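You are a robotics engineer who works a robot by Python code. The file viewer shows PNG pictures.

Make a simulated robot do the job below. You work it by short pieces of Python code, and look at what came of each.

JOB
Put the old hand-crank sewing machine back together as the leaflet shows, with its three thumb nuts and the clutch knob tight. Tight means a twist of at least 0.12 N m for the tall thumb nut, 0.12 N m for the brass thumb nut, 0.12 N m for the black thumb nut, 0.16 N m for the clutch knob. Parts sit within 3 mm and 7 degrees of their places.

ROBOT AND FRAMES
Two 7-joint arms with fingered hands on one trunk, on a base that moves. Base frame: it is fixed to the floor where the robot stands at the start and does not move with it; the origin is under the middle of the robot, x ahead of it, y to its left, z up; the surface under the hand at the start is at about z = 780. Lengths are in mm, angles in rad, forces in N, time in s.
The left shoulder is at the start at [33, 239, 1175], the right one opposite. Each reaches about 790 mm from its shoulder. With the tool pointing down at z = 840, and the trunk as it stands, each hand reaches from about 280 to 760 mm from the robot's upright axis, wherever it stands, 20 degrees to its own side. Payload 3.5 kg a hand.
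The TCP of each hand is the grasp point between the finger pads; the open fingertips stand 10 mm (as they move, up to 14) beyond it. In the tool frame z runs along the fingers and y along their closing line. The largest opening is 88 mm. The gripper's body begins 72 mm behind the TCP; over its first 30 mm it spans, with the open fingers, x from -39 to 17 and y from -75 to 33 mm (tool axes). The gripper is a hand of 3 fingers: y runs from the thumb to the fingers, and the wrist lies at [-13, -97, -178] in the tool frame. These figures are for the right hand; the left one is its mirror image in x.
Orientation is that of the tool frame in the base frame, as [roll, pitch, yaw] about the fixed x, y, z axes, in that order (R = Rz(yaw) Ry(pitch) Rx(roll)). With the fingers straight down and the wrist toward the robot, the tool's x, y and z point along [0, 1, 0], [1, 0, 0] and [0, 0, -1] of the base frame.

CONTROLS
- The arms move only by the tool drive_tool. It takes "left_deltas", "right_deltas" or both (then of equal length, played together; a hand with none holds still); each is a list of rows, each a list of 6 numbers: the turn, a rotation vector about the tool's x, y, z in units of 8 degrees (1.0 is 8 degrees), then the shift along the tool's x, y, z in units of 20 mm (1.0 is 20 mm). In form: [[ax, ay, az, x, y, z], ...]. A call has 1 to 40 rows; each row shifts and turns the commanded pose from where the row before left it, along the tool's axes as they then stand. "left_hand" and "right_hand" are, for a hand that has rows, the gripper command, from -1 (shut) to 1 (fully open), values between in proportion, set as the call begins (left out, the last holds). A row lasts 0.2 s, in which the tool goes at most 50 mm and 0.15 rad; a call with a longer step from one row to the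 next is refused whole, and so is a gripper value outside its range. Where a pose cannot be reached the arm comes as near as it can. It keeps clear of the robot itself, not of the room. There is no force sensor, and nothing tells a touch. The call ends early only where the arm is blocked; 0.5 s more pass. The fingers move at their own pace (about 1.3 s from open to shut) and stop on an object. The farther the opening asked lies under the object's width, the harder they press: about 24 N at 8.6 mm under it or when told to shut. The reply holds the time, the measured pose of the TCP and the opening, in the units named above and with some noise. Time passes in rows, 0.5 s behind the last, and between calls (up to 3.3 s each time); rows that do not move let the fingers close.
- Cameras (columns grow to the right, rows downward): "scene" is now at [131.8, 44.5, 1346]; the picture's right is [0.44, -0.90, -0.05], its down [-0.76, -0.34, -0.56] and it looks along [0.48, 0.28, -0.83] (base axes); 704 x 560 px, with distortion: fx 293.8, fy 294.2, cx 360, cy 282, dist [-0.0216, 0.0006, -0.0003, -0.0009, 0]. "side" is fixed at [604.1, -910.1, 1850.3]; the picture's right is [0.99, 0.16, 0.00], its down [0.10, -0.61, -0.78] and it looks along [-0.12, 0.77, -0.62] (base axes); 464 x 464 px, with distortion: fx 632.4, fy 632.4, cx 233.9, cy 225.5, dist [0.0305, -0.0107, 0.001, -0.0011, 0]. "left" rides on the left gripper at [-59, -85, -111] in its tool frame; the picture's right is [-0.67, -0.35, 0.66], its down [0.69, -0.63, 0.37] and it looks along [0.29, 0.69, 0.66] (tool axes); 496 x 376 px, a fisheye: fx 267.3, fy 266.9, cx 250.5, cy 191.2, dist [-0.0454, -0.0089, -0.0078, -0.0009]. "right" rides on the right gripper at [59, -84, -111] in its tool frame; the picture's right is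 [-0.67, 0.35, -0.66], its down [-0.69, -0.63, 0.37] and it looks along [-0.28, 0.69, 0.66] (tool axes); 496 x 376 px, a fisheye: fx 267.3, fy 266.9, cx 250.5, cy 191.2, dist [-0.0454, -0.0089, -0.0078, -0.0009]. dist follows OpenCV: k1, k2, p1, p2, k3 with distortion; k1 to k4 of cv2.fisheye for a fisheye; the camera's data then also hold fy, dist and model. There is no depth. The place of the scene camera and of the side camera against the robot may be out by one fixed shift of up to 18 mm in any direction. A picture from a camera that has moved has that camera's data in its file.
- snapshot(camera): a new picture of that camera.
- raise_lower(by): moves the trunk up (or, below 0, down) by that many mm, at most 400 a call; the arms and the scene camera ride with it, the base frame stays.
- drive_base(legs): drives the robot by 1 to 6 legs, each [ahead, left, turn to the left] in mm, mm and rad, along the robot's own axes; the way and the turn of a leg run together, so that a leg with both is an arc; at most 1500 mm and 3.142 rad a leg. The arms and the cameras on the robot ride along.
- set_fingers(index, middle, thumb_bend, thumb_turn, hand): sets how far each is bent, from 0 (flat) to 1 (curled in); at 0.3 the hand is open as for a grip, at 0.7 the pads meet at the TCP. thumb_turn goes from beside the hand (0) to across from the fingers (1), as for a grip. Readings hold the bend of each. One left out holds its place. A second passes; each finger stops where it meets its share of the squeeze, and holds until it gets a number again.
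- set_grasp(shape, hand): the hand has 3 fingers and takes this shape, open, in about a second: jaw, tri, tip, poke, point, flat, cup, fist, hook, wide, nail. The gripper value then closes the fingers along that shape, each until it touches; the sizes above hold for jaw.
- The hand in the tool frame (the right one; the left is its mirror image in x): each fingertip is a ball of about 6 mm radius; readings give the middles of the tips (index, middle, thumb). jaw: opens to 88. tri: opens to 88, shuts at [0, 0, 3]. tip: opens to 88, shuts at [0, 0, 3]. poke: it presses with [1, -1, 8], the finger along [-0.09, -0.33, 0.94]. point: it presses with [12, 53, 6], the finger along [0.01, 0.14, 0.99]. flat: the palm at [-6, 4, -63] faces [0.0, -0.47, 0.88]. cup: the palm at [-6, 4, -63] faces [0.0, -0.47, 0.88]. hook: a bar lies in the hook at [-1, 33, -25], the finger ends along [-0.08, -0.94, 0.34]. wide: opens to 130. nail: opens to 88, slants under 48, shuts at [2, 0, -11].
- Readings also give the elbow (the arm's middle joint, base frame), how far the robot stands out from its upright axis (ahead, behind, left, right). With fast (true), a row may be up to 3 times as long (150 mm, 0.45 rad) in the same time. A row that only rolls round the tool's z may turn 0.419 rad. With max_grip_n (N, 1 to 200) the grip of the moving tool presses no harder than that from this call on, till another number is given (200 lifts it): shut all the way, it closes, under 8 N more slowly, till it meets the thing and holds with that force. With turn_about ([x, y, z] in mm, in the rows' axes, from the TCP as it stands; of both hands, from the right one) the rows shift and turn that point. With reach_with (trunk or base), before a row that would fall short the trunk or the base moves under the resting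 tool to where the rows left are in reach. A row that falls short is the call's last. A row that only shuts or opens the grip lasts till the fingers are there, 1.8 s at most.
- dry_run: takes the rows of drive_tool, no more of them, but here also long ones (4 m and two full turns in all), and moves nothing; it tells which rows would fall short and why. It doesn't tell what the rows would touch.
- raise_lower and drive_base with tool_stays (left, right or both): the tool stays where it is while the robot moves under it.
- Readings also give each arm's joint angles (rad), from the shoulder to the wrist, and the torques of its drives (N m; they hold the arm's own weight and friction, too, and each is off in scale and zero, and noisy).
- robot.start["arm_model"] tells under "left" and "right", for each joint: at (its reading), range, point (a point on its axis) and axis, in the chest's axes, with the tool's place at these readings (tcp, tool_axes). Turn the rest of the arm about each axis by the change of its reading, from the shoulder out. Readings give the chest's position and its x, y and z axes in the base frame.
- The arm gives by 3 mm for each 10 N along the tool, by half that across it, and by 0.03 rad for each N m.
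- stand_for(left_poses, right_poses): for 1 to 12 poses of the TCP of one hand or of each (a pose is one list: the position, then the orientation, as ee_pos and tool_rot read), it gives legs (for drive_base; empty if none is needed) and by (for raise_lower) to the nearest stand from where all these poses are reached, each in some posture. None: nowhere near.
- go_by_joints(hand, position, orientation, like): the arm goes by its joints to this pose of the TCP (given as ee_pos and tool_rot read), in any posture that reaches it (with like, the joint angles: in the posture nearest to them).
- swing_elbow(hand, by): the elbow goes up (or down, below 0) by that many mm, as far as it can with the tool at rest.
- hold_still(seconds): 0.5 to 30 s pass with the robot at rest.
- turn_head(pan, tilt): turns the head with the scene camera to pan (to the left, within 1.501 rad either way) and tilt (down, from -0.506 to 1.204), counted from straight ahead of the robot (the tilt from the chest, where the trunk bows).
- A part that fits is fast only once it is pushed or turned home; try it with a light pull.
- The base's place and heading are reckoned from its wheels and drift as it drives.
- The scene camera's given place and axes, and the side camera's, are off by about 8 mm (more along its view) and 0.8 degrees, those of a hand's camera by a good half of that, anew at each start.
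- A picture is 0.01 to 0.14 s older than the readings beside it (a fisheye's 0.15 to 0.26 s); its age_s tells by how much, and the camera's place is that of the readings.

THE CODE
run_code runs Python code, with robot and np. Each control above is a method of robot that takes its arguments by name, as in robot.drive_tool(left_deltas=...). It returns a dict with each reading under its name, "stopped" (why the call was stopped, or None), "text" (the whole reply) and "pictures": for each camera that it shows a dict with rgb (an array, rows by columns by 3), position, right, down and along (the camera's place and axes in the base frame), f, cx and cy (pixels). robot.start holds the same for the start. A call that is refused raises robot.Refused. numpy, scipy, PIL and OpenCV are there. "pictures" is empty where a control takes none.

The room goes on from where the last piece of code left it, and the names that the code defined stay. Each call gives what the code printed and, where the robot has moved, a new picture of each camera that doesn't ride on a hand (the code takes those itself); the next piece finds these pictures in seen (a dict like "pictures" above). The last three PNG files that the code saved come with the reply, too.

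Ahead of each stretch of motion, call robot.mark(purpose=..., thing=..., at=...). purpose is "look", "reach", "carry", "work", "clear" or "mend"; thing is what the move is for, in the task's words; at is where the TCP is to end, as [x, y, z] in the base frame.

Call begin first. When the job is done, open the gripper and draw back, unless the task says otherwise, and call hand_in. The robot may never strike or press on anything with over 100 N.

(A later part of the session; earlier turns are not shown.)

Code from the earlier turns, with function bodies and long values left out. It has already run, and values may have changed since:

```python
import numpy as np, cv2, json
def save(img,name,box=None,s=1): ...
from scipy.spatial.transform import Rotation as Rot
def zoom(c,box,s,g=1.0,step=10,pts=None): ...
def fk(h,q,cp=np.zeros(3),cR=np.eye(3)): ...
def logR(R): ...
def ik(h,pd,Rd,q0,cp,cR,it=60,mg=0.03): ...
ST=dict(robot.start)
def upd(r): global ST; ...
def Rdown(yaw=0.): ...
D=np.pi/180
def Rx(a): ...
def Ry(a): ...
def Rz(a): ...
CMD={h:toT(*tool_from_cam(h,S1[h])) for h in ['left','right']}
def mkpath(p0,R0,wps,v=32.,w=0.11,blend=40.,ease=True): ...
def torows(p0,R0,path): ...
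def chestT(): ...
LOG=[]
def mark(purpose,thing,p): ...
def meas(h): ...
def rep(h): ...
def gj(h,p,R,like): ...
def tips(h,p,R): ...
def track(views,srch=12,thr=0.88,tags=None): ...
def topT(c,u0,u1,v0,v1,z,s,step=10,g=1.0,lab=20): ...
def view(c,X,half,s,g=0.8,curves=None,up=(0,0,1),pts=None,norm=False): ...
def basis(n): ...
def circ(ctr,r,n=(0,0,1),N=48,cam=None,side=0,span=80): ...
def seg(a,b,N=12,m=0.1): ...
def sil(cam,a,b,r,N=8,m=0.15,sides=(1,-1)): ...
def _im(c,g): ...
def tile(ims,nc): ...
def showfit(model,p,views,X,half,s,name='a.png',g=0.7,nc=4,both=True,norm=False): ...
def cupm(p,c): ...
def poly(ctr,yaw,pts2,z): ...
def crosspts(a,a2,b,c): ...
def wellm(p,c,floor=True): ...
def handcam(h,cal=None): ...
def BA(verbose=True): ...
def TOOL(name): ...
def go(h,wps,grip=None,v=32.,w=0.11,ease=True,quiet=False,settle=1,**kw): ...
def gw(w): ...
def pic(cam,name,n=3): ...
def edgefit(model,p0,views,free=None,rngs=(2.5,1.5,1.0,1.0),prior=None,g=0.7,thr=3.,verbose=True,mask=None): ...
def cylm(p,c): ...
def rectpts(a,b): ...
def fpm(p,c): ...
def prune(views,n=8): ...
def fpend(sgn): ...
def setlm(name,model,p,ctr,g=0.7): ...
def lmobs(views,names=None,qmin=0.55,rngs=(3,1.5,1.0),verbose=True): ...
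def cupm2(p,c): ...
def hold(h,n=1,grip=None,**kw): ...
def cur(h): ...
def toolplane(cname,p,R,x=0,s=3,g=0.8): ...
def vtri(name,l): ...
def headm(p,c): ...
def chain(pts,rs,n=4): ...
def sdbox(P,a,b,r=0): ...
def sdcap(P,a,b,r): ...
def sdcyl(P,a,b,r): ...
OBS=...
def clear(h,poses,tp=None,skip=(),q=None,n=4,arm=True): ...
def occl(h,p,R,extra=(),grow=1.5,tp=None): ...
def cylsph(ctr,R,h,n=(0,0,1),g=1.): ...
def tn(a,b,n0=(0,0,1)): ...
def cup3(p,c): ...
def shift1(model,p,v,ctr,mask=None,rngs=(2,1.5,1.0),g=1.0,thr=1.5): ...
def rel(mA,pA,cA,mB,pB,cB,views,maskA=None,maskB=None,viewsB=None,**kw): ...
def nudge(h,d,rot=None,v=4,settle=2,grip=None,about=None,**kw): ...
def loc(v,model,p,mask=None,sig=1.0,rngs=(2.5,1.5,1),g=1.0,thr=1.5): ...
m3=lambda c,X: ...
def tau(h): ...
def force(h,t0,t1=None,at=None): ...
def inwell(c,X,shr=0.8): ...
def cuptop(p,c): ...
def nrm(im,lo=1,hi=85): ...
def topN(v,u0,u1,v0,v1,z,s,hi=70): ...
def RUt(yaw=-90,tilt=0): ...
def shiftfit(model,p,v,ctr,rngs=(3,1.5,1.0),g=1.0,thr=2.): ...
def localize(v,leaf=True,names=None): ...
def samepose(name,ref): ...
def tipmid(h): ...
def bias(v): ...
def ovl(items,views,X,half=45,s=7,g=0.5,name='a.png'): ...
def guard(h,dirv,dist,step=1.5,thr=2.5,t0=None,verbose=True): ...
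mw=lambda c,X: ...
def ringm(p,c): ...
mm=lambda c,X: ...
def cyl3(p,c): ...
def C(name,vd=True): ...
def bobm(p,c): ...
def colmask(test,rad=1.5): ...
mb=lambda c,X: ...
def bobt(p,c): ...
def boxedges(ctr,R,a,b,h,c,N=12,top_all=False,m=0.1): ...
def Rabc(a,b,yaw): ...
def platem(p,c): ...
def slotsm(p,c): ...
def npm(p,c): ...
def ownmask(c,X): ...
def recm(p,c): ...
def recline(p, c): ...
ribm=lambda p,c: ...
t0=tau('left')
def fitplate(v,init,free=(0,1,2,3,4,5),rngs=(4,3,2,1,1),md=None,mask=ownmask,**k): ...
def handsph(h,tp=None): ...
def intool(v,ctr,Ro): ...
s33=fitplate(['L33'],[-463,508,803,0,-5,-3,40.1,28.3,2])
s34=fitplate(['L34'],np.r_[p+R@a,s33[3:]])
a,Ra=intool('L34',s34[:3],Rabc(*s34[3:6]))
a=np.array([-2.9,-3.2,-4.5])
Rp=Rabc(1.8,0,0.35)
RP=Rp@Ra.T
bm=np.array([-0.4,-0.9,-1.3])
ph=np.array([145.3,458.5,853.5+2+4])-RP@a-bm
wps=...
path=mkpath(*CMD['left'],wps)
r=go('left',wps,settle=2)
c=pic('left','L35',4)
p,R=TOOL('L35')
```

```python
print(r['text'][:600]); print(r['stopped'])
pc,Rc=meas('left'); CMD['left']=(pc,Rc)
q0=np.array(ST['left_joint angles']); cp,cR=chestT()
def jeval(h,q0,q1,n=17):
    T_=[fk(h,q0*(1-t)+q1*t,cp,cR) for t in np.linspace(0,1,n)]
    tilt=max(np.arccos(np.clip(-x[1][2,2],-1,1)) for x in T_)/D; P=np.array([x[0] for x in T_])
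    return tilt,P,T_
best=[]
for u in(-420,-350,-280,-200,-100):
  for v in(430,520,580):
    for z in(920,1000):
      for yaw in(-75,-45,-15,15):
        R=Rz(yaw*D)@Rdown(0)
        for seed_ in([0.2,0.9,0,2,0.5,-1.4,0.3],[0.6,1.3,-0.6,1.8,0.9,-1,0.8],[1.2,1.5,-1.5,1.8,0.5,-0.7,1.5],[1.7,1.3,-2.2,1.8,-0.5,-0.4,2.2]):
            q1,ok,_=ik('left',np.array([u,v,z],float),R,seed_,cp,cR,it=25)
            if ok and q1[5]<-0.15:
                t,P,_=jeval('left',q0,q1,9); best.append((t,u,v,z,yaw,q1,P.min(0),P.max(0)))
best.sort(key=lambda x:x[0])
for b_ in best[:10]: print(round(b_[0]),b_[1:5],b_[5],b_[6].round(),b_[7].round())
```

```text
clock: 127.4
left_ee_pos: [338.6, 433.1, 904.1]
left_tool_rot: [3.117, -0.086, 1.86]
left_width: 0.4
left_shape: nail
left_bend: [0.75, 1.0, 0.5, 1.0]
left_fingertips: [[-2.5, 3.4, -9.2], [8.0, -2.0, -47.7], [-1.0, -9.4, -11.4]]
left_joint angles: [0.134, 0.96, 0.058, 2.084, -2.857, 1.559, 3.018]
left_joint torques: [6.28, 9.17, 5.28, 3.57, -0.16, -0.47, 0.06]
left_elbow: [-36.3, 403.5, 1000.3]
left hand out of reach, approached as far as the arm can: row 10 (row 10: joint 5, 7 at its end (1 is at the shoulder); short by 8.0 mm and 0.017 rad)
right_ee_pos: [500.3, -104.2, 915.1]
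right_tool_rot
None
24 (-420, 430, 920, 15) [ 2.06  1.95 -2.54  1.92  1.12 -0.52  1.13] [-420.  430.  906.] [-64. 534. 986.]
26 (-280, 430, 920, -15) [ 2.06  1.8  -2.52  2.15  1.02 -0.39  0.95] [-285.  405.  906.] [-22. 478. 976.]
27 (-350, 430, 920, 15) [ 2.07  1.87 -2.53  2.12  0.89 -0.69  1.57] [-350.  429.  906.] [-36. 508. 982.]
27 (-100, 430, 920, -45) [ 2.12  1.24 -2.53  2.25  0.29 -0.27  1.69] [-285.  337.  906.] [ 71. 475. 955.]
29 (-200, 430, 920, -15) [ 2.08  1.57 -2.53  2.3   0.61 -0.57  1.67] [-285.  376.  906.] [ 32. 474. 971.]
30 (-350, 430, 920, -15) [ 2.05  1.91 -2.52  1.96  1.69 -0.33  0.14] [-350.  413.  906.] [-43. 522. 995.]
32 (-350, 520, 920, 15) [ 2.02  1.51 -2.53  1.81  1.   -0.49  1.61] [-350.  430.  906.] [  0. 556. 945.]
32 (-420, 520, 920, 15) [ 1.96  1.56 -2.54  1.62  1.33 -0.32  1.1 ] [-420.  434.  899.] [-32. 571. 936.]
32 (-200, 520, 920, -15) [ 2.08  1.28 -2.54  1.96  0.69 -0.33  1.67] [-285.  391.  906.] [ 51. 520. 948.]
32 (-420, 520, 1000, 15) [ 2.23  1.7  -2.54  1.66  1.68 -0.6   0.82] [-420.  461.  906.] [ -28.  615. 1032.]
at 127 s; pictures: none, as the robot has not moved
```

```python
def drive(h,path,grip=None,quiet=False,check=True,**kw):
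    r=None
    for i in range(0,len(path),40):
        seg_=path[i:i+40]; rows=torows(*CMD[h],seg_)
        if check and len(rows)>3 and 'reach_with' not in kw:
            tx=robot.dry_run(**{h+'_deltas':rows})['text']
            if 'every row is in reach' not in tx: raise RuntimeError('dry run: '+tx)
        a={h+'_deltas':rows}
        if grip is not None and i==0: a[h+'_hand']=float(grip)
        r=upd(robot.drive_tool(**a,**kw)); CMD[h]=seg_[-1]
        LOG.append((h,CMD[h],{k:v for k,v in r.items() if k not in('pictures','text')}))
        odd=[l for l in r['text'].split('\n') if l.split(':')[0] not in ST and 'joints allow' not in l]
        if odd: print('NOTE',odd)
        if r['stopped'] or any('out of reach' in l for l in odd):
            CMD[h]=meas(h); rep(h); raise RuntimeError('stopped: %s %s'%(r['stopped'],odd))
    if not quiet: rep(h)
    return r
plate_sph=np.array([np.r_[a+Ra@np.array([x,y,0]),3] for x in(-40,0,40) for y in(-28,0,28)])
def jclear(h,q0,q1,held=None,n=25,skip=()):
    cp,cR=chestT(); S,L=handsph(h); best={}
    if held is not None: S=np.vstack([S,held]); L=L+['held']*len(held)
    for i,t in enumerate(np.linspace(0,1,n)):
        p,R,pts,_=fk(h,np.array(q0)*(1-t)+np.array(q1)*t,cp,cR)
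        A=np.array(chain([pts[5],pts[3]],[42,55],8)); P=np.vstack([S[:,:3]@R.T+p,A[:,:3]]); r=np.r_[S[:,3],A[:,3]]; l=L+['forearm']*8
        for k,f in OBS.items():
            if k in skip: continue
            d=f(P)-r; j=d.argmin()
            if k not in best or d[j]<best[k][0]: best[k]=(round(float(d[j])),l[j],i)
    return sorted(best.items(),key=lambda x:x[1][0])[:3]
cands=[]
for u in(-250,-180,-110):
  for v in(430,470,510):
    for yaw in(-30,-15,0):
        R=Rz((yaw+3.6)*D)@RP
        for seed_ in([1.9,1.4,-2.3,2.1,0.5,-0.6,1.7],[1.6,1.4,-2.0,2.1,0.6,-0.7,1.6]):
            q1,ok,_=ik('left',np.array([u,v,925.]),R,seed_,cp,cR,it=25,mg=0.15)
            if ok and q1[5]<-0.35:
                t,P,_=jeval('left',q0,q1,11); cands.append((t,u,v,yaw,q1,P.min(0),P.max(0),R))
cands.sort(key=lambda x:x[0])
for b_ in cands[:8]: print(round(b_[0]),b_[1:4],b_[4],b_[5].round(),b_[6].round(),jclear('left',q0,b_[4],plate_sph))
```

```text
27 (-250, 430, -15) [ 1.98  1.75 -2.41  2.28  0.73 -0.6   1.35] [-285.  402.  906.] [ -2. 477. 980.] [('crank', (40, 'held', 0)), ('handle', (61, 'forearm', 3)), ('spin', (74, 'held', 2))]
27 (-250, 430, -30) [ 1.98  1.78 -2.41  2.2   1.03 -0.35  0.7 ] [-285.  397.  906.] [-14. 471. 981.] [('crank', (40, 'held', 0)), ('handle', (61, 'forearm', 3)), ('spin', (72, 'held', 2))]
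27 (-250, 430, -30) [ 1.96  1.78 -2.4   2.2   1.03 -0.36  0.7 ] [-285.  397.  906.] [-14. 471. 981.] [('crank', (40, 'held', 0)), ('handle', (61, 'forearm', 3)), ('spin', (72, 'held', 2))]
28 (-250, 470, -15) [ 1.99  1.61 -2.41  2.14  0.77 -0.52  1.37] [-285.  410.  906.] [ 10. 496. 973.] [('crank', (40, 'held', 0)), ('handle', (63, 'forearm', 2)), ('spin', (70, 'held', 2))]
28 (-180, 430, -30) [ 2.    1.58 -2.42  2.32  0.62 -0.52  1.37] [-285.  377.  906.] [ 30. 477. 978.] [('crank', (40, 'held', 0)), ('handle', (64, 'forearm', 2)), ('spin', (73, 'held', 2))]
29 (-180, 470, -30) [ 2.02  1.46 -2.42  2.17  0.66 -0.42  1.36] [-285.  387.  906.] [ 38. 477. 971.] [('crank', (40, 'held', 0)), ('handle', (66, 'forearm', 2)), ('spin', (69, 'held', 2))]
30 (-250, 510, -15) [ 1.99  1.48 -2.41  1.99  0.83 -0.43  1.35] [-285.  417.  906.] [ 20. 525. 964.] [('crank', (40, 'held', 0)), ('handle', (65, 'forearm', 2)), ('spin', (66, 'held', 2))]
31 (-250, 430, -15) [ 1.75  1.79 -2.15  2.29  0.8  -0.63  1.28] [-285.  409.  906.] [ -9. 475. 992.] [('crank', (40, 'held', 0)), ('handle', (59, 'forearm', 3)), ('spin', (77, 'held', 2))]
at 127 s; pictures: none, as the robot has not moved
```

```python
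cands=[]
for u in(-120,-80,-40):
  for v in(420,450,480):
    for yaw in(-45,-35,-25):
        R=Rz((yaw+3.6)*D)@RP
        q1,ok,_=ik('left',np.array([u,v,920.]),R,[2.0,1.3,-2.42,2.2,0.4,-0.5,1.7],cp,cR,it=25,mg=0.13)
        if ok and q1[5]<-0.33:
            t,P,_=jeval('left',q0,q1,11); cands.append((t,u,v,yaw,q1,P.min(0),P.max(0),R))
cands.sort(key=lambda x:x[0])
for b_ in cands[:6]: print(round(b_[0]),b_[1:4],b_[4],b_[5].round(),b_[6].round(),jclear('left',q0,b_[4],plate_sph))
b_=cands[0]
for x in jeval('left',q0,b_[4],11)[2]: print(x[0].round(),x[1][:,2],x[1][:,1])
```

```text
28 (-120, 450, -45) [ 2.04  1.32 -2.44  2.22  0.45 -0.33  1.44] [-285.  362.  906.] [ 63. 477. 964.] [('crank', (40, 'held', 0)), ('handle', (66, 'forearm', 0)), ('spin', (68, 'held', 2))]
28 (-120, 420, -45) [ 2.03  1.39 -2.44  2.33  0.44 -0.42  1.44] [-285.  352.  906.] [ 59. 477. 970.] [('crank', (40, 'held', 0)), ('handle', (66, 'forearm', 0)), ('spin', (71, 'held', 2))]
31 (-80, 480, -45) [ 2.06  1.13 -2.4   2.12  0.42 -0.34  1.62] [-285.  362.  906.] [ 98. 480. 968.] [('crank', (40, 'held', 0)), ('head', (64, 'held', 19)), ('spin', (66, 'held', 2))]
31 (-120, 480, -35) [ 2.06  1.23 -2.44  2.16  0.48 -0.44  1.68] [-285.  372.  906.] [ 83. 480. 968.] [('crank', (40, 'held', 0)), ('handle', (66, 'forearm', 0)), ('spin', (67, 'held', 2))]
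32 (-120, 450, -35) [ 2.05  1.29 -2.44  2.27  0.46 -0.53  1.7 ] [-285.  362.  906.] [ 80. 479. 975.] [('crank', (40, 'held', 0)), ('handle', (66, 'forearm', 0)), ('spin', (70, 'held', 2))]
32 (-80, 450, -45) [ 2.05  1.19 -2.4   2.24  0.41 -0.44  1.65] [-285.  350.  906.] [ 97. 480. 977.] [('crank', (40, 'held', 0)), ('handle', (66, 'forearm', 0)), ('spin', (69, 'held', 2))]
[-285.  468.  906.] [-0.08  0.03 -1.  ] [0.07 1.   0.03]
[-166.  477.  914.] [ 0.02  0.07 -1.  ] [0.53 0.85 0.07]
[-71. 456. 927.] [ 0.15  0.06 -0.99] [0.81 0.56 0.16]
[ -4. 419. 941.] [ 0.26  0.   -0.97] [0.92 0.29 0.25]
[ 37. 385. 953.] [ 0.35 -0.08 -0.93] [0.93 0.11 0.34]
[ 58. 364. 962.] [ 0.41 -0.14 -0.9 ] [0.91 0.05 0.41]
[ 63. 362. 964.] [ 0.44 -0.15 -0.88] [0.9  0.09 0.43]
[ 52. 379. 958.] [ 0.43 -0.1  -0.9 ] [0.89 0.21 0.4 ]
[ 18. 407. 945.] [ 0.35 -0.02 -0.94] [0.88 0.36 0.32]
[-40. 436. 930.] [ 0.18  0.07 -0.98] [0.82 0.54 0.19]
[-120.  450.  920.] [-0.05  0.08 -1.  ] [0.71 0.71 0.03]
at 127 s; pictures: none, as the robot has not moved
```

```python
mark('mend','slide plate',[-120,450,920])
r=gj('left',np.array([-120,450,920.]),b_[7],b_[4]); print(ST['left_fingertips'])
c=pic('left','L36',2)
save(zoom(c,(120,60,496,376),2.5,0.7,0),'a.png')
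```

```text
left t 132.7 pos [-120.2   449.84  918.8 ] err [-0.2  -0.16 -1.2 ] rot err deg [-0.1  -0.28 -0.07] w 0.0 q [2.047, 1.337, -2.426, 2.236, 0.494, -0.344, 1.398] elb [-356.  256. 1305.] chest z 1171.7
[[-2.5, 3.4, -9.2], [8.0, -2.0, -47.7], [-1.8, -8.5, -11.1]]
at 133 s; pictures: scene, side, a.png
```

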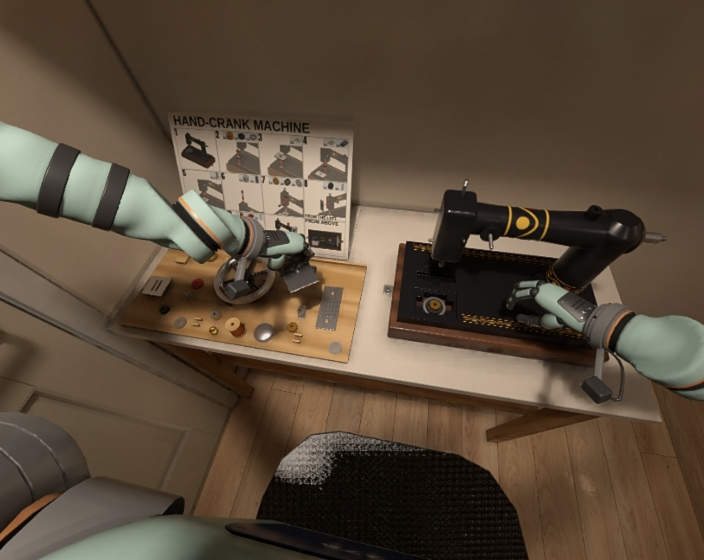

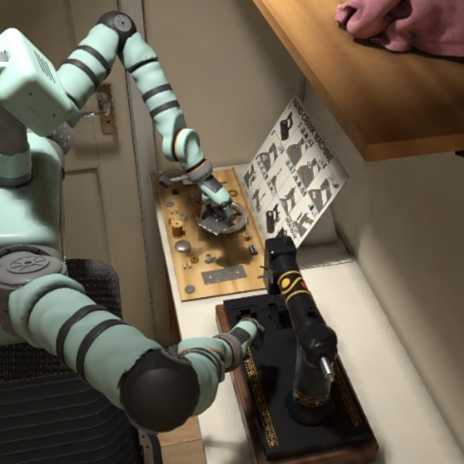

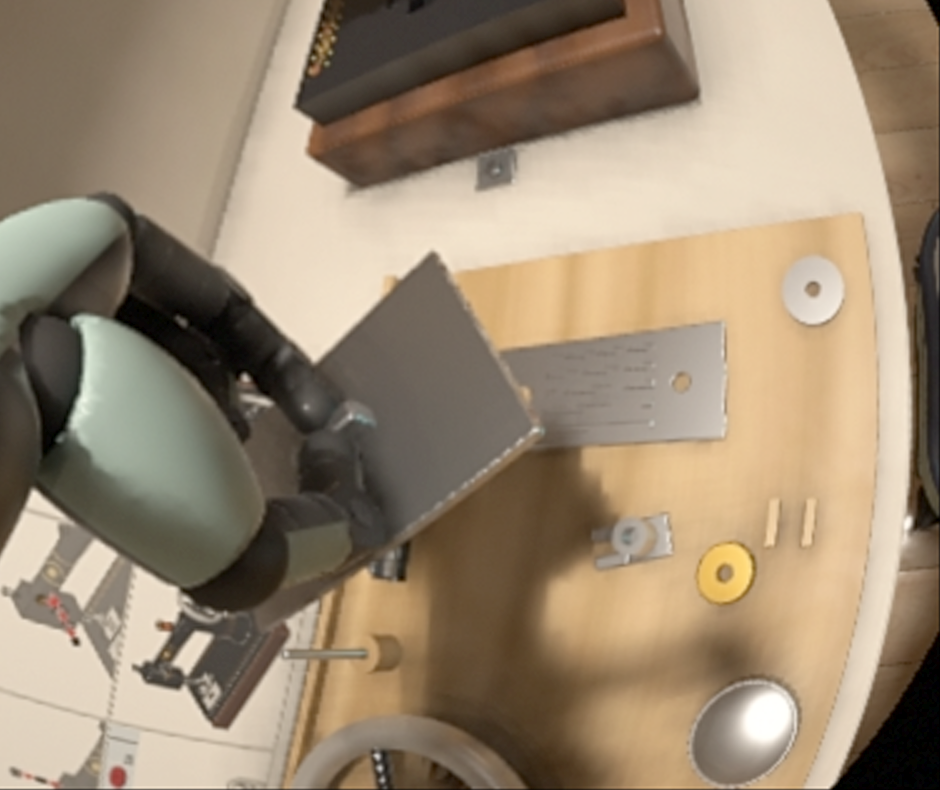

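```python
def Rtoabc(R):
    y,a_,b_=Rot.from_matrix(R).as_euler('ZXY'); return np.array([a_,b_,y])/D
p,R=TOOL('L36')
s36=fitplate(['L36'],np.r_[p+R@a,Rtoabc(R@Ra),40.1,28.3,2],rngs=(10,7,5,3,2,1,1),prior=[2,2,2,5,20,20,1,1,1])
ovl([(platem,s36,ownmask)],['L36'],s36[:3],(60,50),7,0.7)
a2,Ra2=intool('L36',s36[:3],Rabc(*s36[3:6])); print(a2,logR(Ra2@Ra.T)/D)
```

```text
fit [-120.58  444.05  922.87   -7.03   -1.13  -49.94   40.1    28.3     2.  ] sd [0.21 0.56 0.6  0.52 0.6  0.38] q 0.40 used ['26/48']
[-2.99 -3.81 -4.1 ] [ 8.17 -1.02  9.45]
at 133 s; pictures: a.png
```

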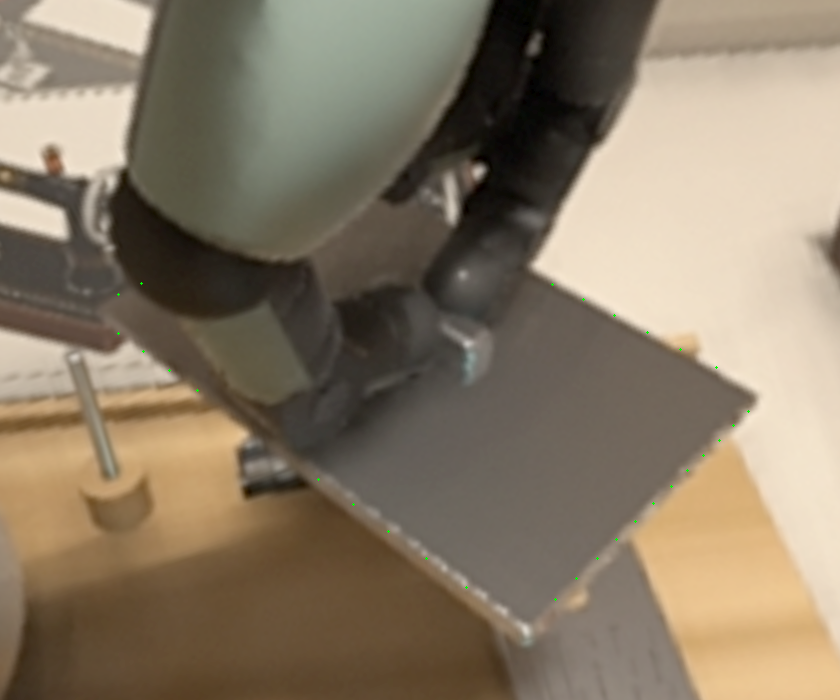

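```python
a,Ra=a2,Ra2
RP=Rabc(0,0,0.35)@Ra.T; print(logR(RP@Rdown(0).T)/D)
ph=np.array([145.3,459.5,853.5+2+3.5])-RP@a-bm
wps=[([30,442,897],RP),(ph+[-25,-12,14],RP,22),(ph+[-3,-3,4],RP,10),(ph,RP,4)]
path=mkpath(*CMD['left'],wps); clear('left',path,skip=['tray','table','bed','wood'])
mark('carry','slide plate',ph-[0,0,5])
r=go('left',wps,settle=1); print(ST['left_fingertips'])
c=pic('left','L37',4); cr=pic('right','R23',4); samepose('R23','R4'); p,R=TOOL('L37')
save(tile([view(v,[145,460,858],(60,50),5.5,0.5) for v in['R23','L37']],2),'a.png')
save(zoom(c,(120,60,496,376),2.5,0.55,0),'b.png')
```

```text
[8.42 5.78 5.44]
clear: [('nbar', (9.5, 'index', 18)), ('head', (10.5, 'index', 16)), ('pbar', (24.7, 'middle', 18)), ('pinlo', (42.4, 'middle', 15))] | IK fail [] q end [ 1.72  0.25 -1.85  1.74  1.34 -1.78  2.72] mg 0.17
left t 137.4 pos [141.24 463.71 856.1 ] err [-0.73 -0.71 -1.02] rot err deg [ 0.07  0.22 -0.08] w 0.0 q [1.698, 0.251, -1.833, 1.754, 1.332, -1.815, 2.73] elb [ -84.  382. 1173.] chest z 1172.4
[[-3.1, 1.8, -10.8], [8.0, -2.0, -47.7], [-2.1, -7.4, -11.7]]
at 137 s; pictures: scene, side, a.png, b.png
```

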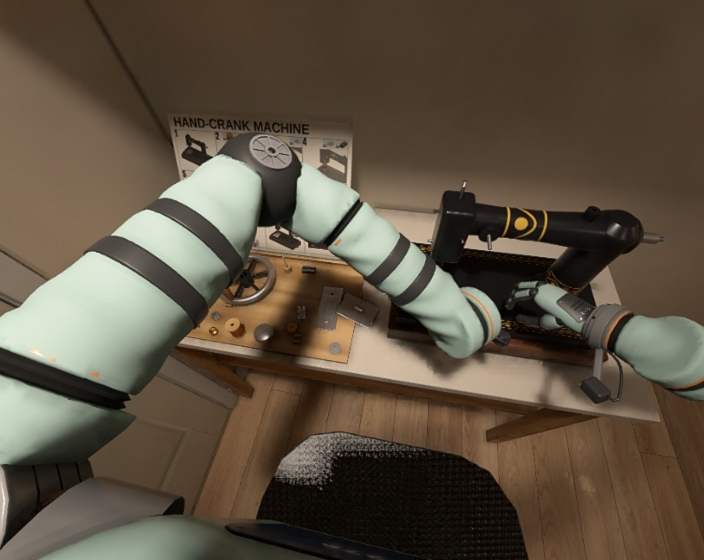

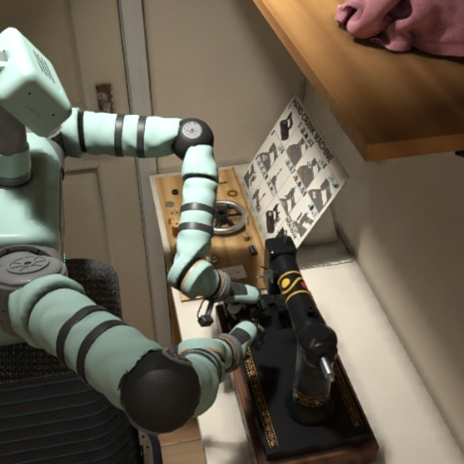

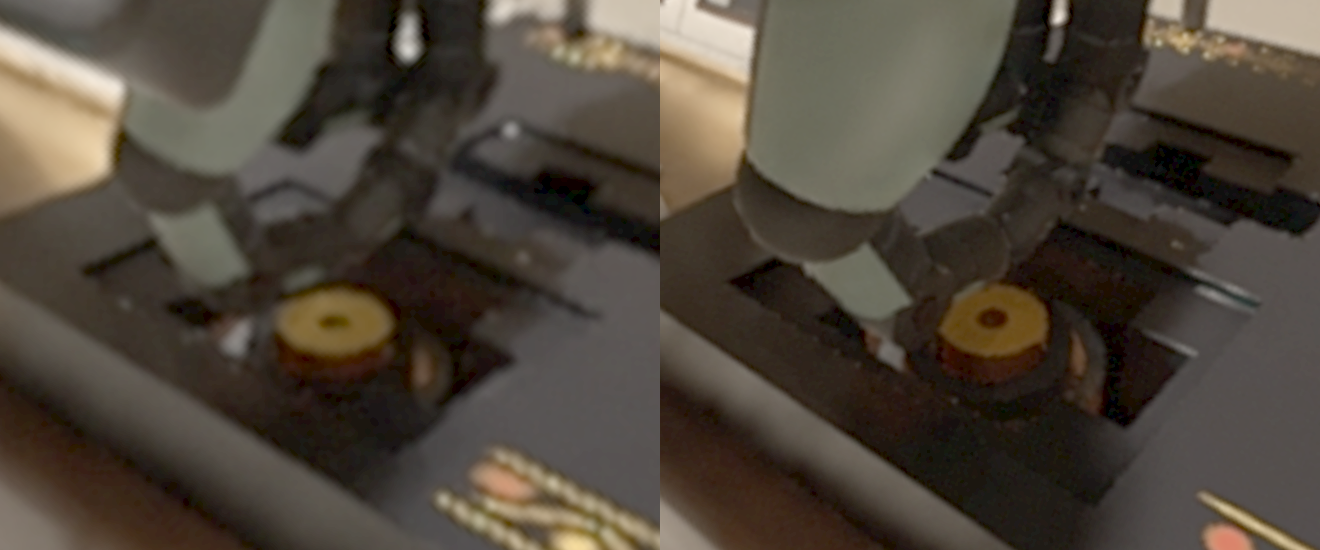

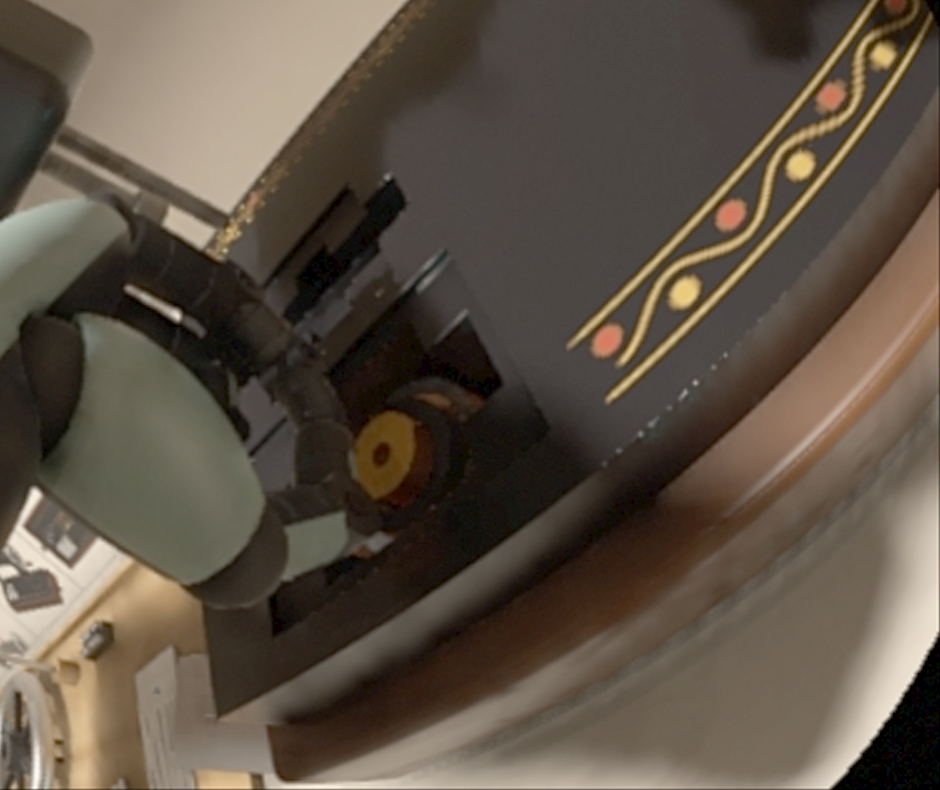

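```python
pic('scene','S8_scene',5); c2=pic('side','S8_side',3); c2['ep']=0; samepose('S8_side','S0_side')
track(['S8_scene'],srch=8); prune(['S8_scene'],6); lmobs(['S8_scene'],['disc1','head'],qmin=0.5); res,ks=BA(['S8_scene'])
save(tile([view(v,[-25,455,795],(75,60),4.4,0.7) for v in['S8_scene','S8_side','L37','R23']],2),'a.png')
save(np.hstack([topT(v,-130,70,340,560,790,3.2) for v in['S8_scene','S4_scene']]),'b.png')
```

```text
disc1 {'S8_scene': ([0.2, 0.3], 0.92)}
head {'S8_scene': ([0.1, 0.1], 0.89)}
map shift [-0. -0.  0.]
left rot deg [-0.    0.38 -0.04] t [-0.5   0.8  -0.61] sd [0.06 0.06 0.05] [0.31 0.29 0.36]
right rot deg [-0.56 -0.22 -0.16] t [-4.35 -7.47  1.43] sd [0.09 0.08 0.06] [0.38 0.44 0.63]
scene rot deg [-0.12  0.14  0.93] t [-12.29  -9.51 -13.66] sd [0.12 0.11 0.1 ] [0.91 0.97 0.78]
{0: (array([-1.37, -0.57]), np.float64(0.11))} tip res [[-0.3, -1.4], [1.4, 2.1], [0.4, -0.0], [-2.1, -0.5]]
  S8_scene 40 med res 0.08 vd [ 0.01  0.01 -0.  ] [-0.03  0.08 -0.17]
at 137 s; pictures: a.png, b.png
```

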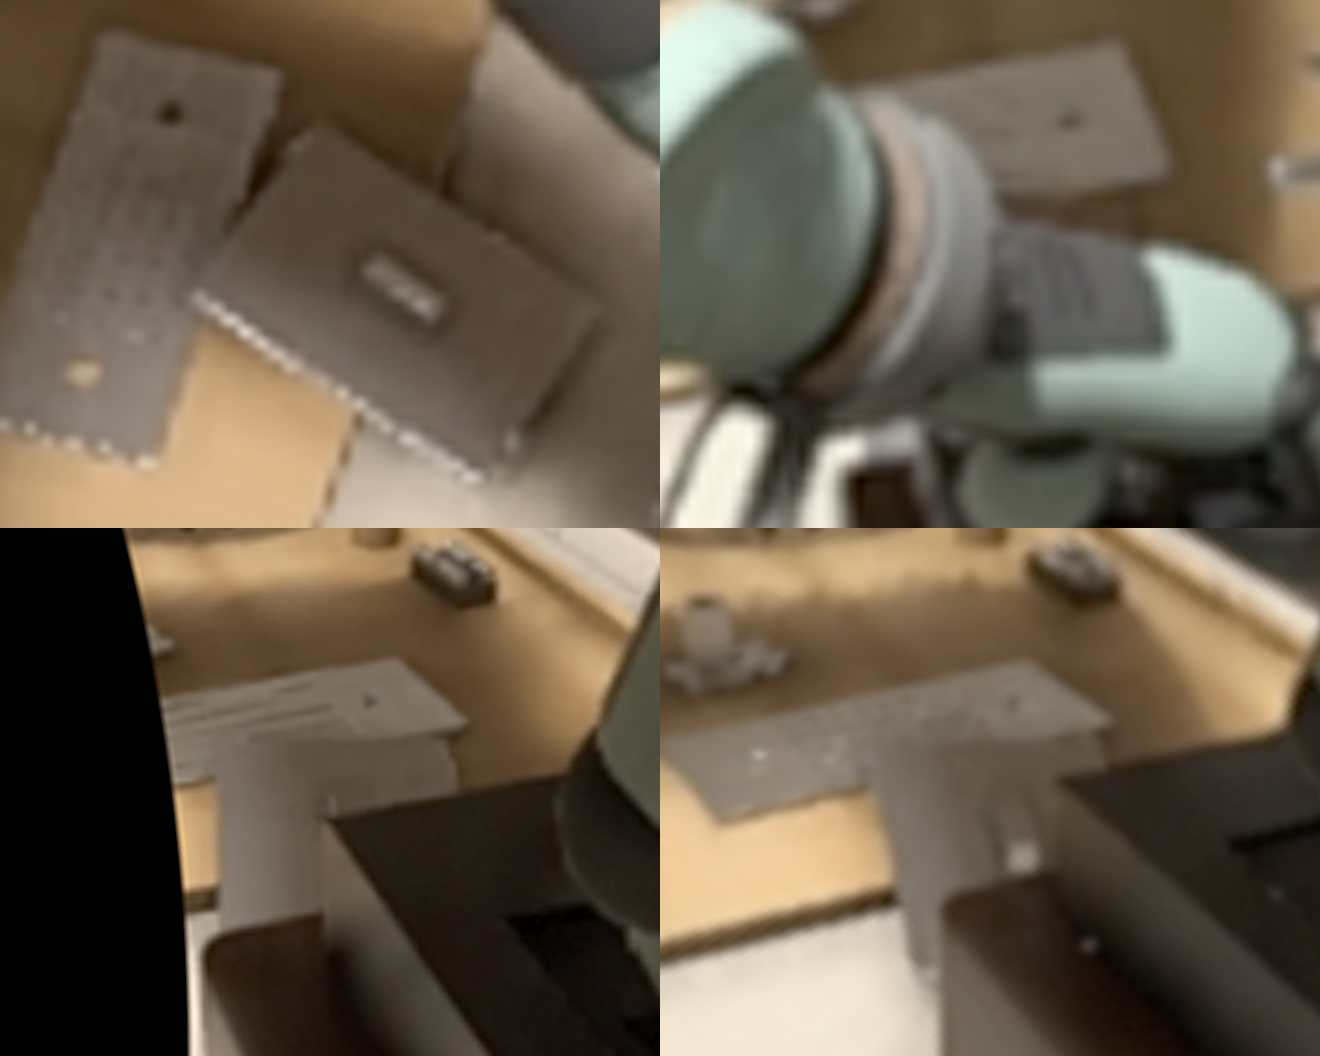

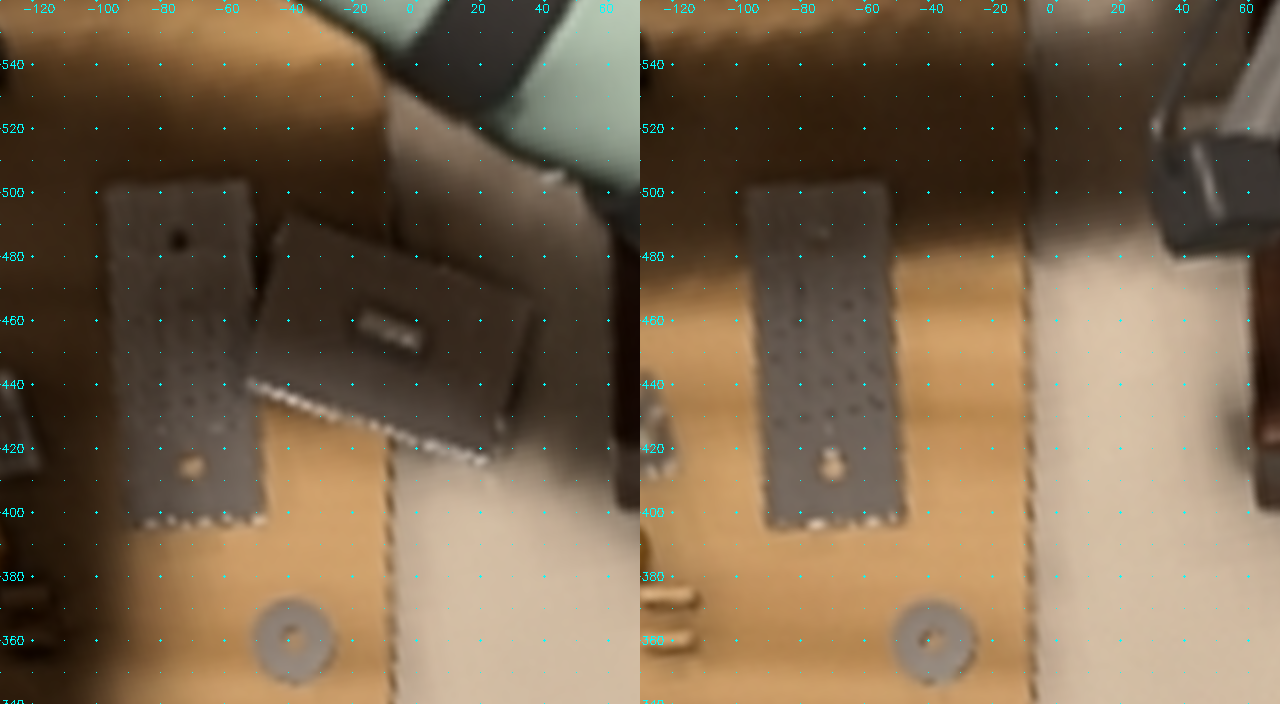

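```python
s8=fitplate(['S8_scene'],[-7.5,455,790,0,5,-17,40.1,28.3,2],rngs=(2,1.5,1,1),prior=[3,3,1,2,3,5,1,1,1])
RS=Rz(s8[5]*D)@Ry(3*D)@Rx(6*D)@Rdown(0); p0=CMD['left'][0]
wps=[(p0+[-6,-10,16],None,12),([60,445,890],RS),([0,452,865],RS)]
clear('left',mkpath(*CMD['left'],wps),skip=['tray','table'])
mark('mend','slide plate',[s8[0],s8[1],799])
r=go('left',wps,grip=gw(50),settle=0)
r=upd(robot.set_grasp(shape='tri',hand='left'))
pg=np.array([s8[0],s8[1],815.])
wps=[(pg+[0,0,20],RS,10),(pg,RS,7)]
clear('left',mkpath(*CMD['left'],wps),skip=['tray','table'])
r=go('left',wps,grip=gw(15),settle=2); print(ST['left_fingertips'])
c=pic('left','L38',4); pic('scene','S9_scene',3)
track(['L38','S9_scene'],srch=6); prune(['L38','S9_scene'],6); lmobs(['L38'],['fpA','fpB','disc1','head'],qmin=0.5); res,ks=BA(['L38']); print(bias('L38'))
s38=fitplate(['L38','S8_scene'],s8,rngs=(3,2,1.5,1))
ribm=lambda p,c: boxedges(np.array(p[:3])+Rabc(*p[3:6])@[0,0,7.3],Rabc(*p[3:6]),10,3,0,c,top_all=True,N=6)
ovl([(platem,s38,ownmask),(ribm,s38,None)],['L38'],s38[:3],(60,50),8,0.7)
```

```text
fit [ -8.5  454.99 789.51  -7.12   9.43 -12.62  40.1   28.3    2.  ] sd [0.37 0.82 1.54 1.08 2.6  1.27] q 0.94 used ['48/48']
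clear: [('bed', (6.7, 'thumb', 0)), ('head', (9.7, 'index', 1)), ('nbar', (10.7, 'index', 0)), ('pbar', (26.4, 'middle', 0))] | IK fail [] q end [ 1.62  0.86 -1.95  2.21  0.77 -1.39  2.34] mg 0.26
left t 139.8 pos [ -0.11 449.75 864.6 ] err [-0.11 -2.25 -0.4 ] rot err deg [-0.    0.27 -0.03] w 51.0 q [1.613, 0.853, -1.941, 2.22, 0.787, -1.41, 2.339] elb [-264.  357. 1197.] chest z 1173.6
clear: [('wood', (48.7, 'index', 7)), ('bed', (56.8, 'index', 0)), ('leaflet', (78.7, 'middle', 7)), ('head', (101.9, 'index', 0))] | IK fail [] q end [ 1.49  0.81 -1.98  2.1   0.63 -1.34  2.34] mg 0.31
left t 143.3 pos [ -9.22 455.08 815.4 ] err [-0.72  0.09  0.4 ] rot err deg [-0.13  0.24 -0.02] w 16.6 q [1.504, 0.805, -1.988, 2.108, 0.639, -1.354, 2.354] elb [-264.  359. 1164.] chest z 1173.7
[[-7.2, 12.8, 2.6], [7.3, 11.5, 3.2], [0.4, -11.9, 2.0]]
fpA {}
fpB {}
disc1 {}
head {}
map shift [-0.18  0.09  0.02]
left rot deg [-0.04  0.34 -0.07] t [-0.44  0.83 -0.73] sd [0.05 0.05 0.04] [0.31 0.28 0.35]
right rot deg [-0.53 -0.22 -0.17] t [-4.31 -7.37  1.49] sd [0.09 0.08 0.06] [0.38 0.44 0.63]
scene rot deg [-0.1   0.12  0.9 ] t [-12.06  -9.49 -13.61] sd [0.11 0.1  0.1 ] [0.86 0.93 0.74]
{0: (array([-1.37, -0.57]), np.float64(0.1))} tip res [[-0.4, -1.2], [1.4, 2.4], [0.4, -0.1], [-2.0, -0.5]]
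  L38 35 med res 0.11 vd [-0.01  0.01  0.1 ] [-0.23 -0.5   0.06]
[-0.36  0.06 -0.4 ]
fit [ -8.36 454.55 790.02  -5.2    8.32 -13.36  40.1   28.3    2.  ] sd [0.12 0.47 0.61 0.63 0.77 0.41] q 0.65 used ['31/48', '48/48']
at 143 s; pictures: scene, side, a.png
```

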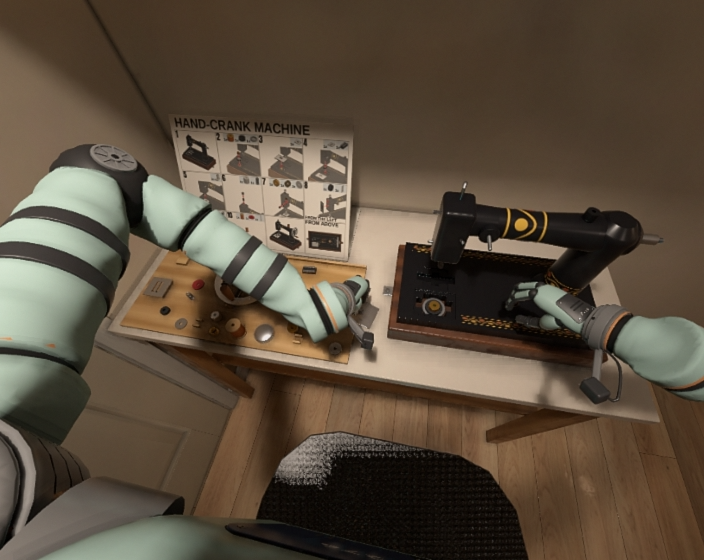

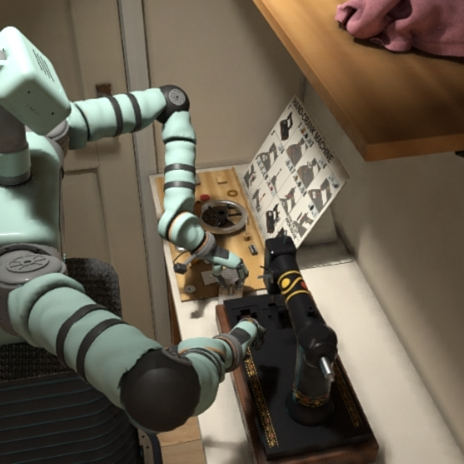

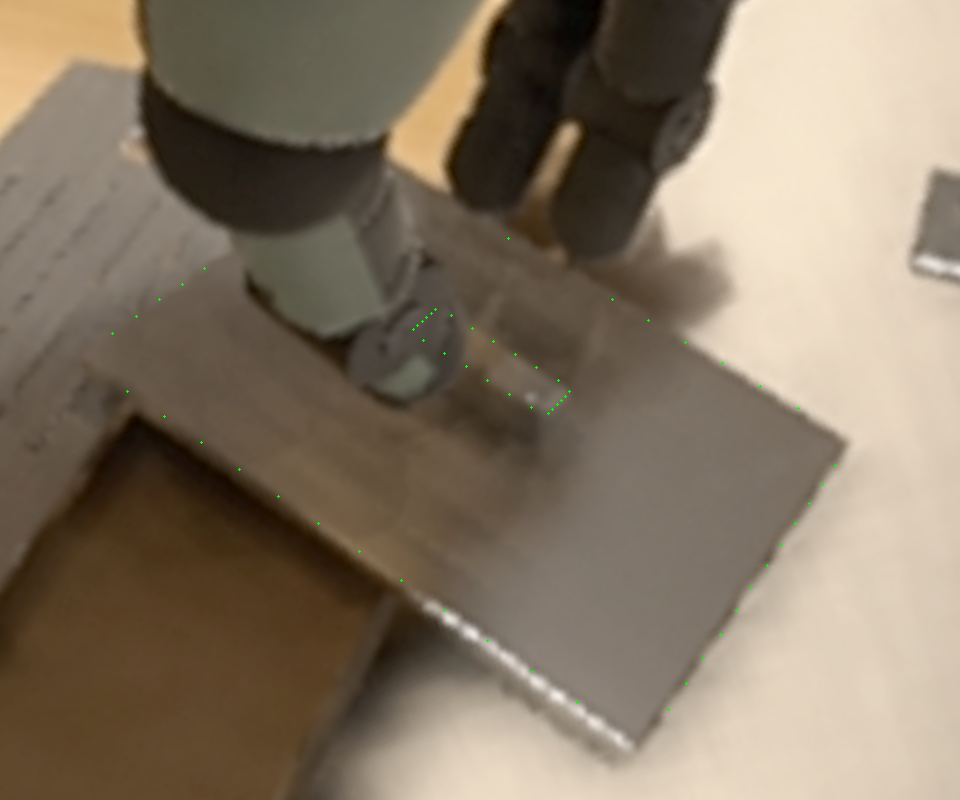

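```python
Rp=Rabc(-2.5,8.3,-13.6); n_=Rp[:,2]; RS=Rp@Rx(5.5*D)@Rdown(0)
ctr=np.array([-8.5,454.5,790.0]); b=bias('L38')
pg=ctr+n_*7.3-RS@np.array([0.2,0.1,0])-b
r=go('left',[(pg+n_*12,RS,8),(pg+n_*3.5,RS,5)],settle=0); t0=tau('left')
hit=guard('left',-n_,6,1.5,3.5,t0)
r=hold('left',1,grip=-1,max_grip_n=16); print(ST['left_fingertips'],force('left',t0))
r=hold('left',2); print(ST['left_fingertips'],force('left',t0))
c=pic('left','L39',2); p,R=TOOL('L39')
s39=fitplate(['L39'],np.r_[ctr,-2.5,8.3,-13.6,40.1,28.3,2],rngs=(5,3,2,1),prior=[2,2,1,5,10,10,1,1,1]); print(intool('L39',s39[:3],np.eye(3))[0])
save(view('L39',p,(50,42),9,0.7,pts=tips('left',p,R),curves=platem(s39,C('L39'))),'a.png')
```

```text
left t 145.3 pos [ -5.98 453.76 802.7 ] err [ 0.37 -0.62  1.66] rot err deg [0.06 0.06 0.28] w 13.5 q [1.518, 0.728, -1.998, 2.049, 0.752, -1.395, 2.295] elb [-242.  366. 1162.] chest z 1173.8
  s 1.5 cmd [ -6.57 454.37 799.56] err [ 1.1  -0.87  2.51] F [-0.11  0.43  2.31]
  s 3.0 cmd [ -6.8  454.36 798.07] err [ 0.99 -0.62  3.7 ] F [-0.43 -0.39  5.99]
left t 147.7 pos [ -5.65 454.07 802.5 ] err [ 1.15 -0.29  4.43] rot err deg [-0.15  0.17  0.25] w 1.5 q [1.515, 0.726, -1.997, 2.042, 0.75, -1.388, 2.288] elb [-240.  370. 1159.] chest z 1174.3
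[[-6.7, 6.1, 4.2], [6.8, 6.2, 3.2], [0.0, -8.3, 1.6]] [ 0.22 -1.55  5.69]
left t 148.3 pos [ -5.68 454.29 802.2 ] err [ 1.12 -0.07  4.13] rot err deg [-0.18  0.06  0.25] w 0.8 q [1.513, 0.726, -1.997, 2.042, 0.749, -1.389, 2.29] elb [-239.  366. 1156.] chest z 1174.4
[[-5.9, 5.5, 3.8], [6.8, 6.6, 2.8], [0.0, -8.3, 1.6]] [1.05 0.02 3.25]
fit [ -8.78 454.28 789.96  -3.44  10.6  -13.48  40.1   28.3    2.  ] sd [0.17 0.54 0.57 0.71 0.84 0.42] q 0.52 used ['29/48']
[ 0.81 -1.83  9.8 ]
at 148 s; pictures: scene, side, a.png
```

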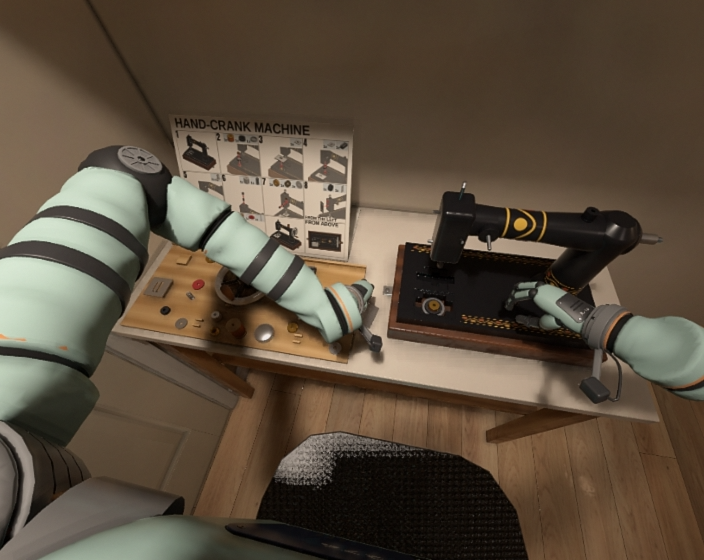

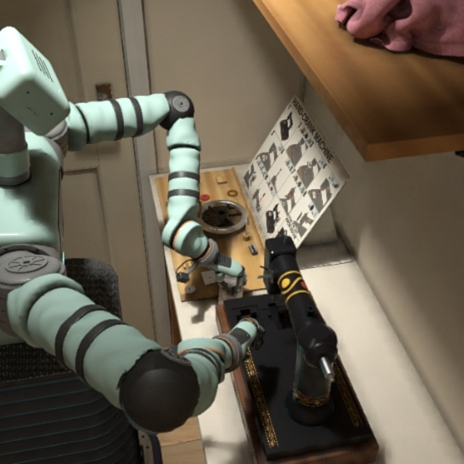

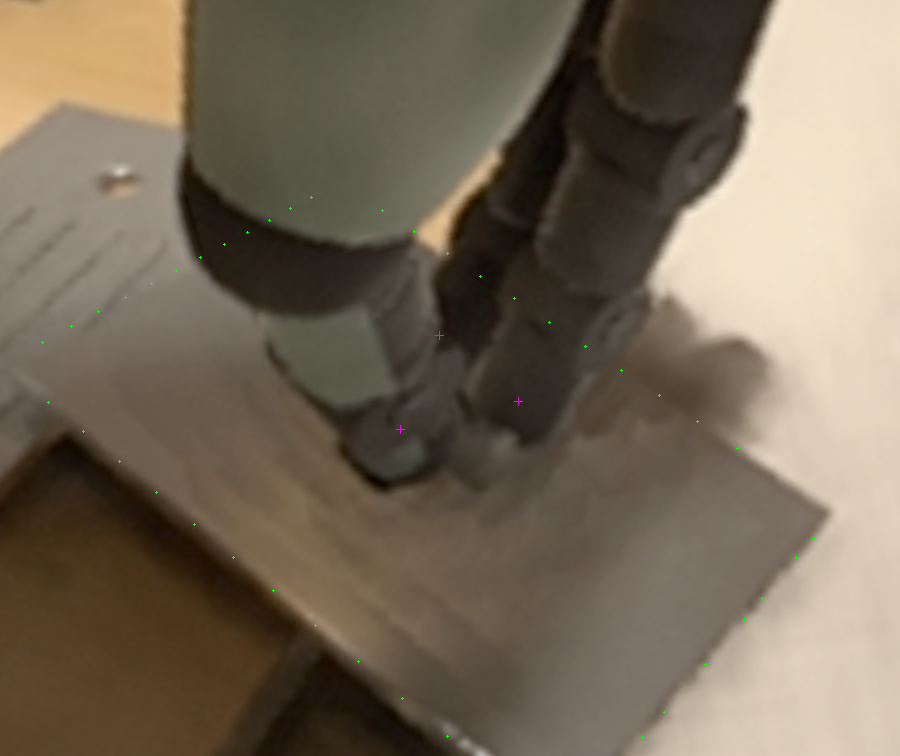

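```python
a,Ra=intool('L39',s39[:3],Rabc(*s39[3:6]))
RP=Rabc(0.5,0,0.35)@Ra.T; print(logR(RP@Rdown(0).T)/D)
ph=np.array([145.3,460,853.5+2+3.5])-RP@a-bm; p0=CMD['left'][0]
wps=[(p0+[1,0,14],None,7),([-5,450,850],RP,20),([20,448,880],RP,24),(ph+[-25,-8,9],RP,26),(ph+[-3,-2,3],RP,12),(ph,RP,4)]
path=mkpath(*CMD['left'],wps); clear('left',path,skip=['tray','table','bed','wood'])
pl=np.array([a+Ra@np.array([x,y,-2]) for x in(-40,0,40) for y in(-28,0,28)])
print([round(float(min(OBS['bed'](pl@R.T+p).min(),OBS['wood'](pl@R.T+p).min())),1) for p,R in path])
mark('carry','slide plate',ph-[0,0,5])
r=go('left',wps,settle=1); print(ST['left_fingertips'])
c=pic('left','L40',4); cr=pic('right','R24',4); samepose('R24','R4'); p,R=TOOL('L40')
save(tile([view(v,[145,460,858],(60,50),5.5,0.5) for v in['R24','L40']],2),'a.png')
```

```text
[ 6.64 -2.25  0.68]
clear: [('head', (4.1, 'index', 15)), ('nbar', (5.9, 'index', 15)), ('pbar', (25.4, 'index', 15)), ('pinlo', (35.7, 'middle', 13))] | IK fail [] q end [ 1.61  0.38 -1.74  1.86  1.14 -1.7   2.62] mg 0.31
[29.8, 29.4, 29.0, 29.0, 29.5, 27.0, 26.4, 14.7, 14.2, 13.9, 13.6, 12.3, 9.8, 7.1, 5.2, 4.6]
left t 151.9 pos [146.53 460.45 870.2 ] err [ 0.43 -1.14 -0.07] rot err deg [-0.35  0.05 -0.15] w 0.3 q [1.623, 0.377, -1.745, 1.864, 1.159, -1.698, 2.628] elb [-123.  387. 1164.] chest z 1175.0
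[[-7.2, 1.3, 4.0], [5.6, 2.7, 1.4], [-0.3, -1.9, 0.1]]
at 152 s; pictures: scene, side, a.png
```

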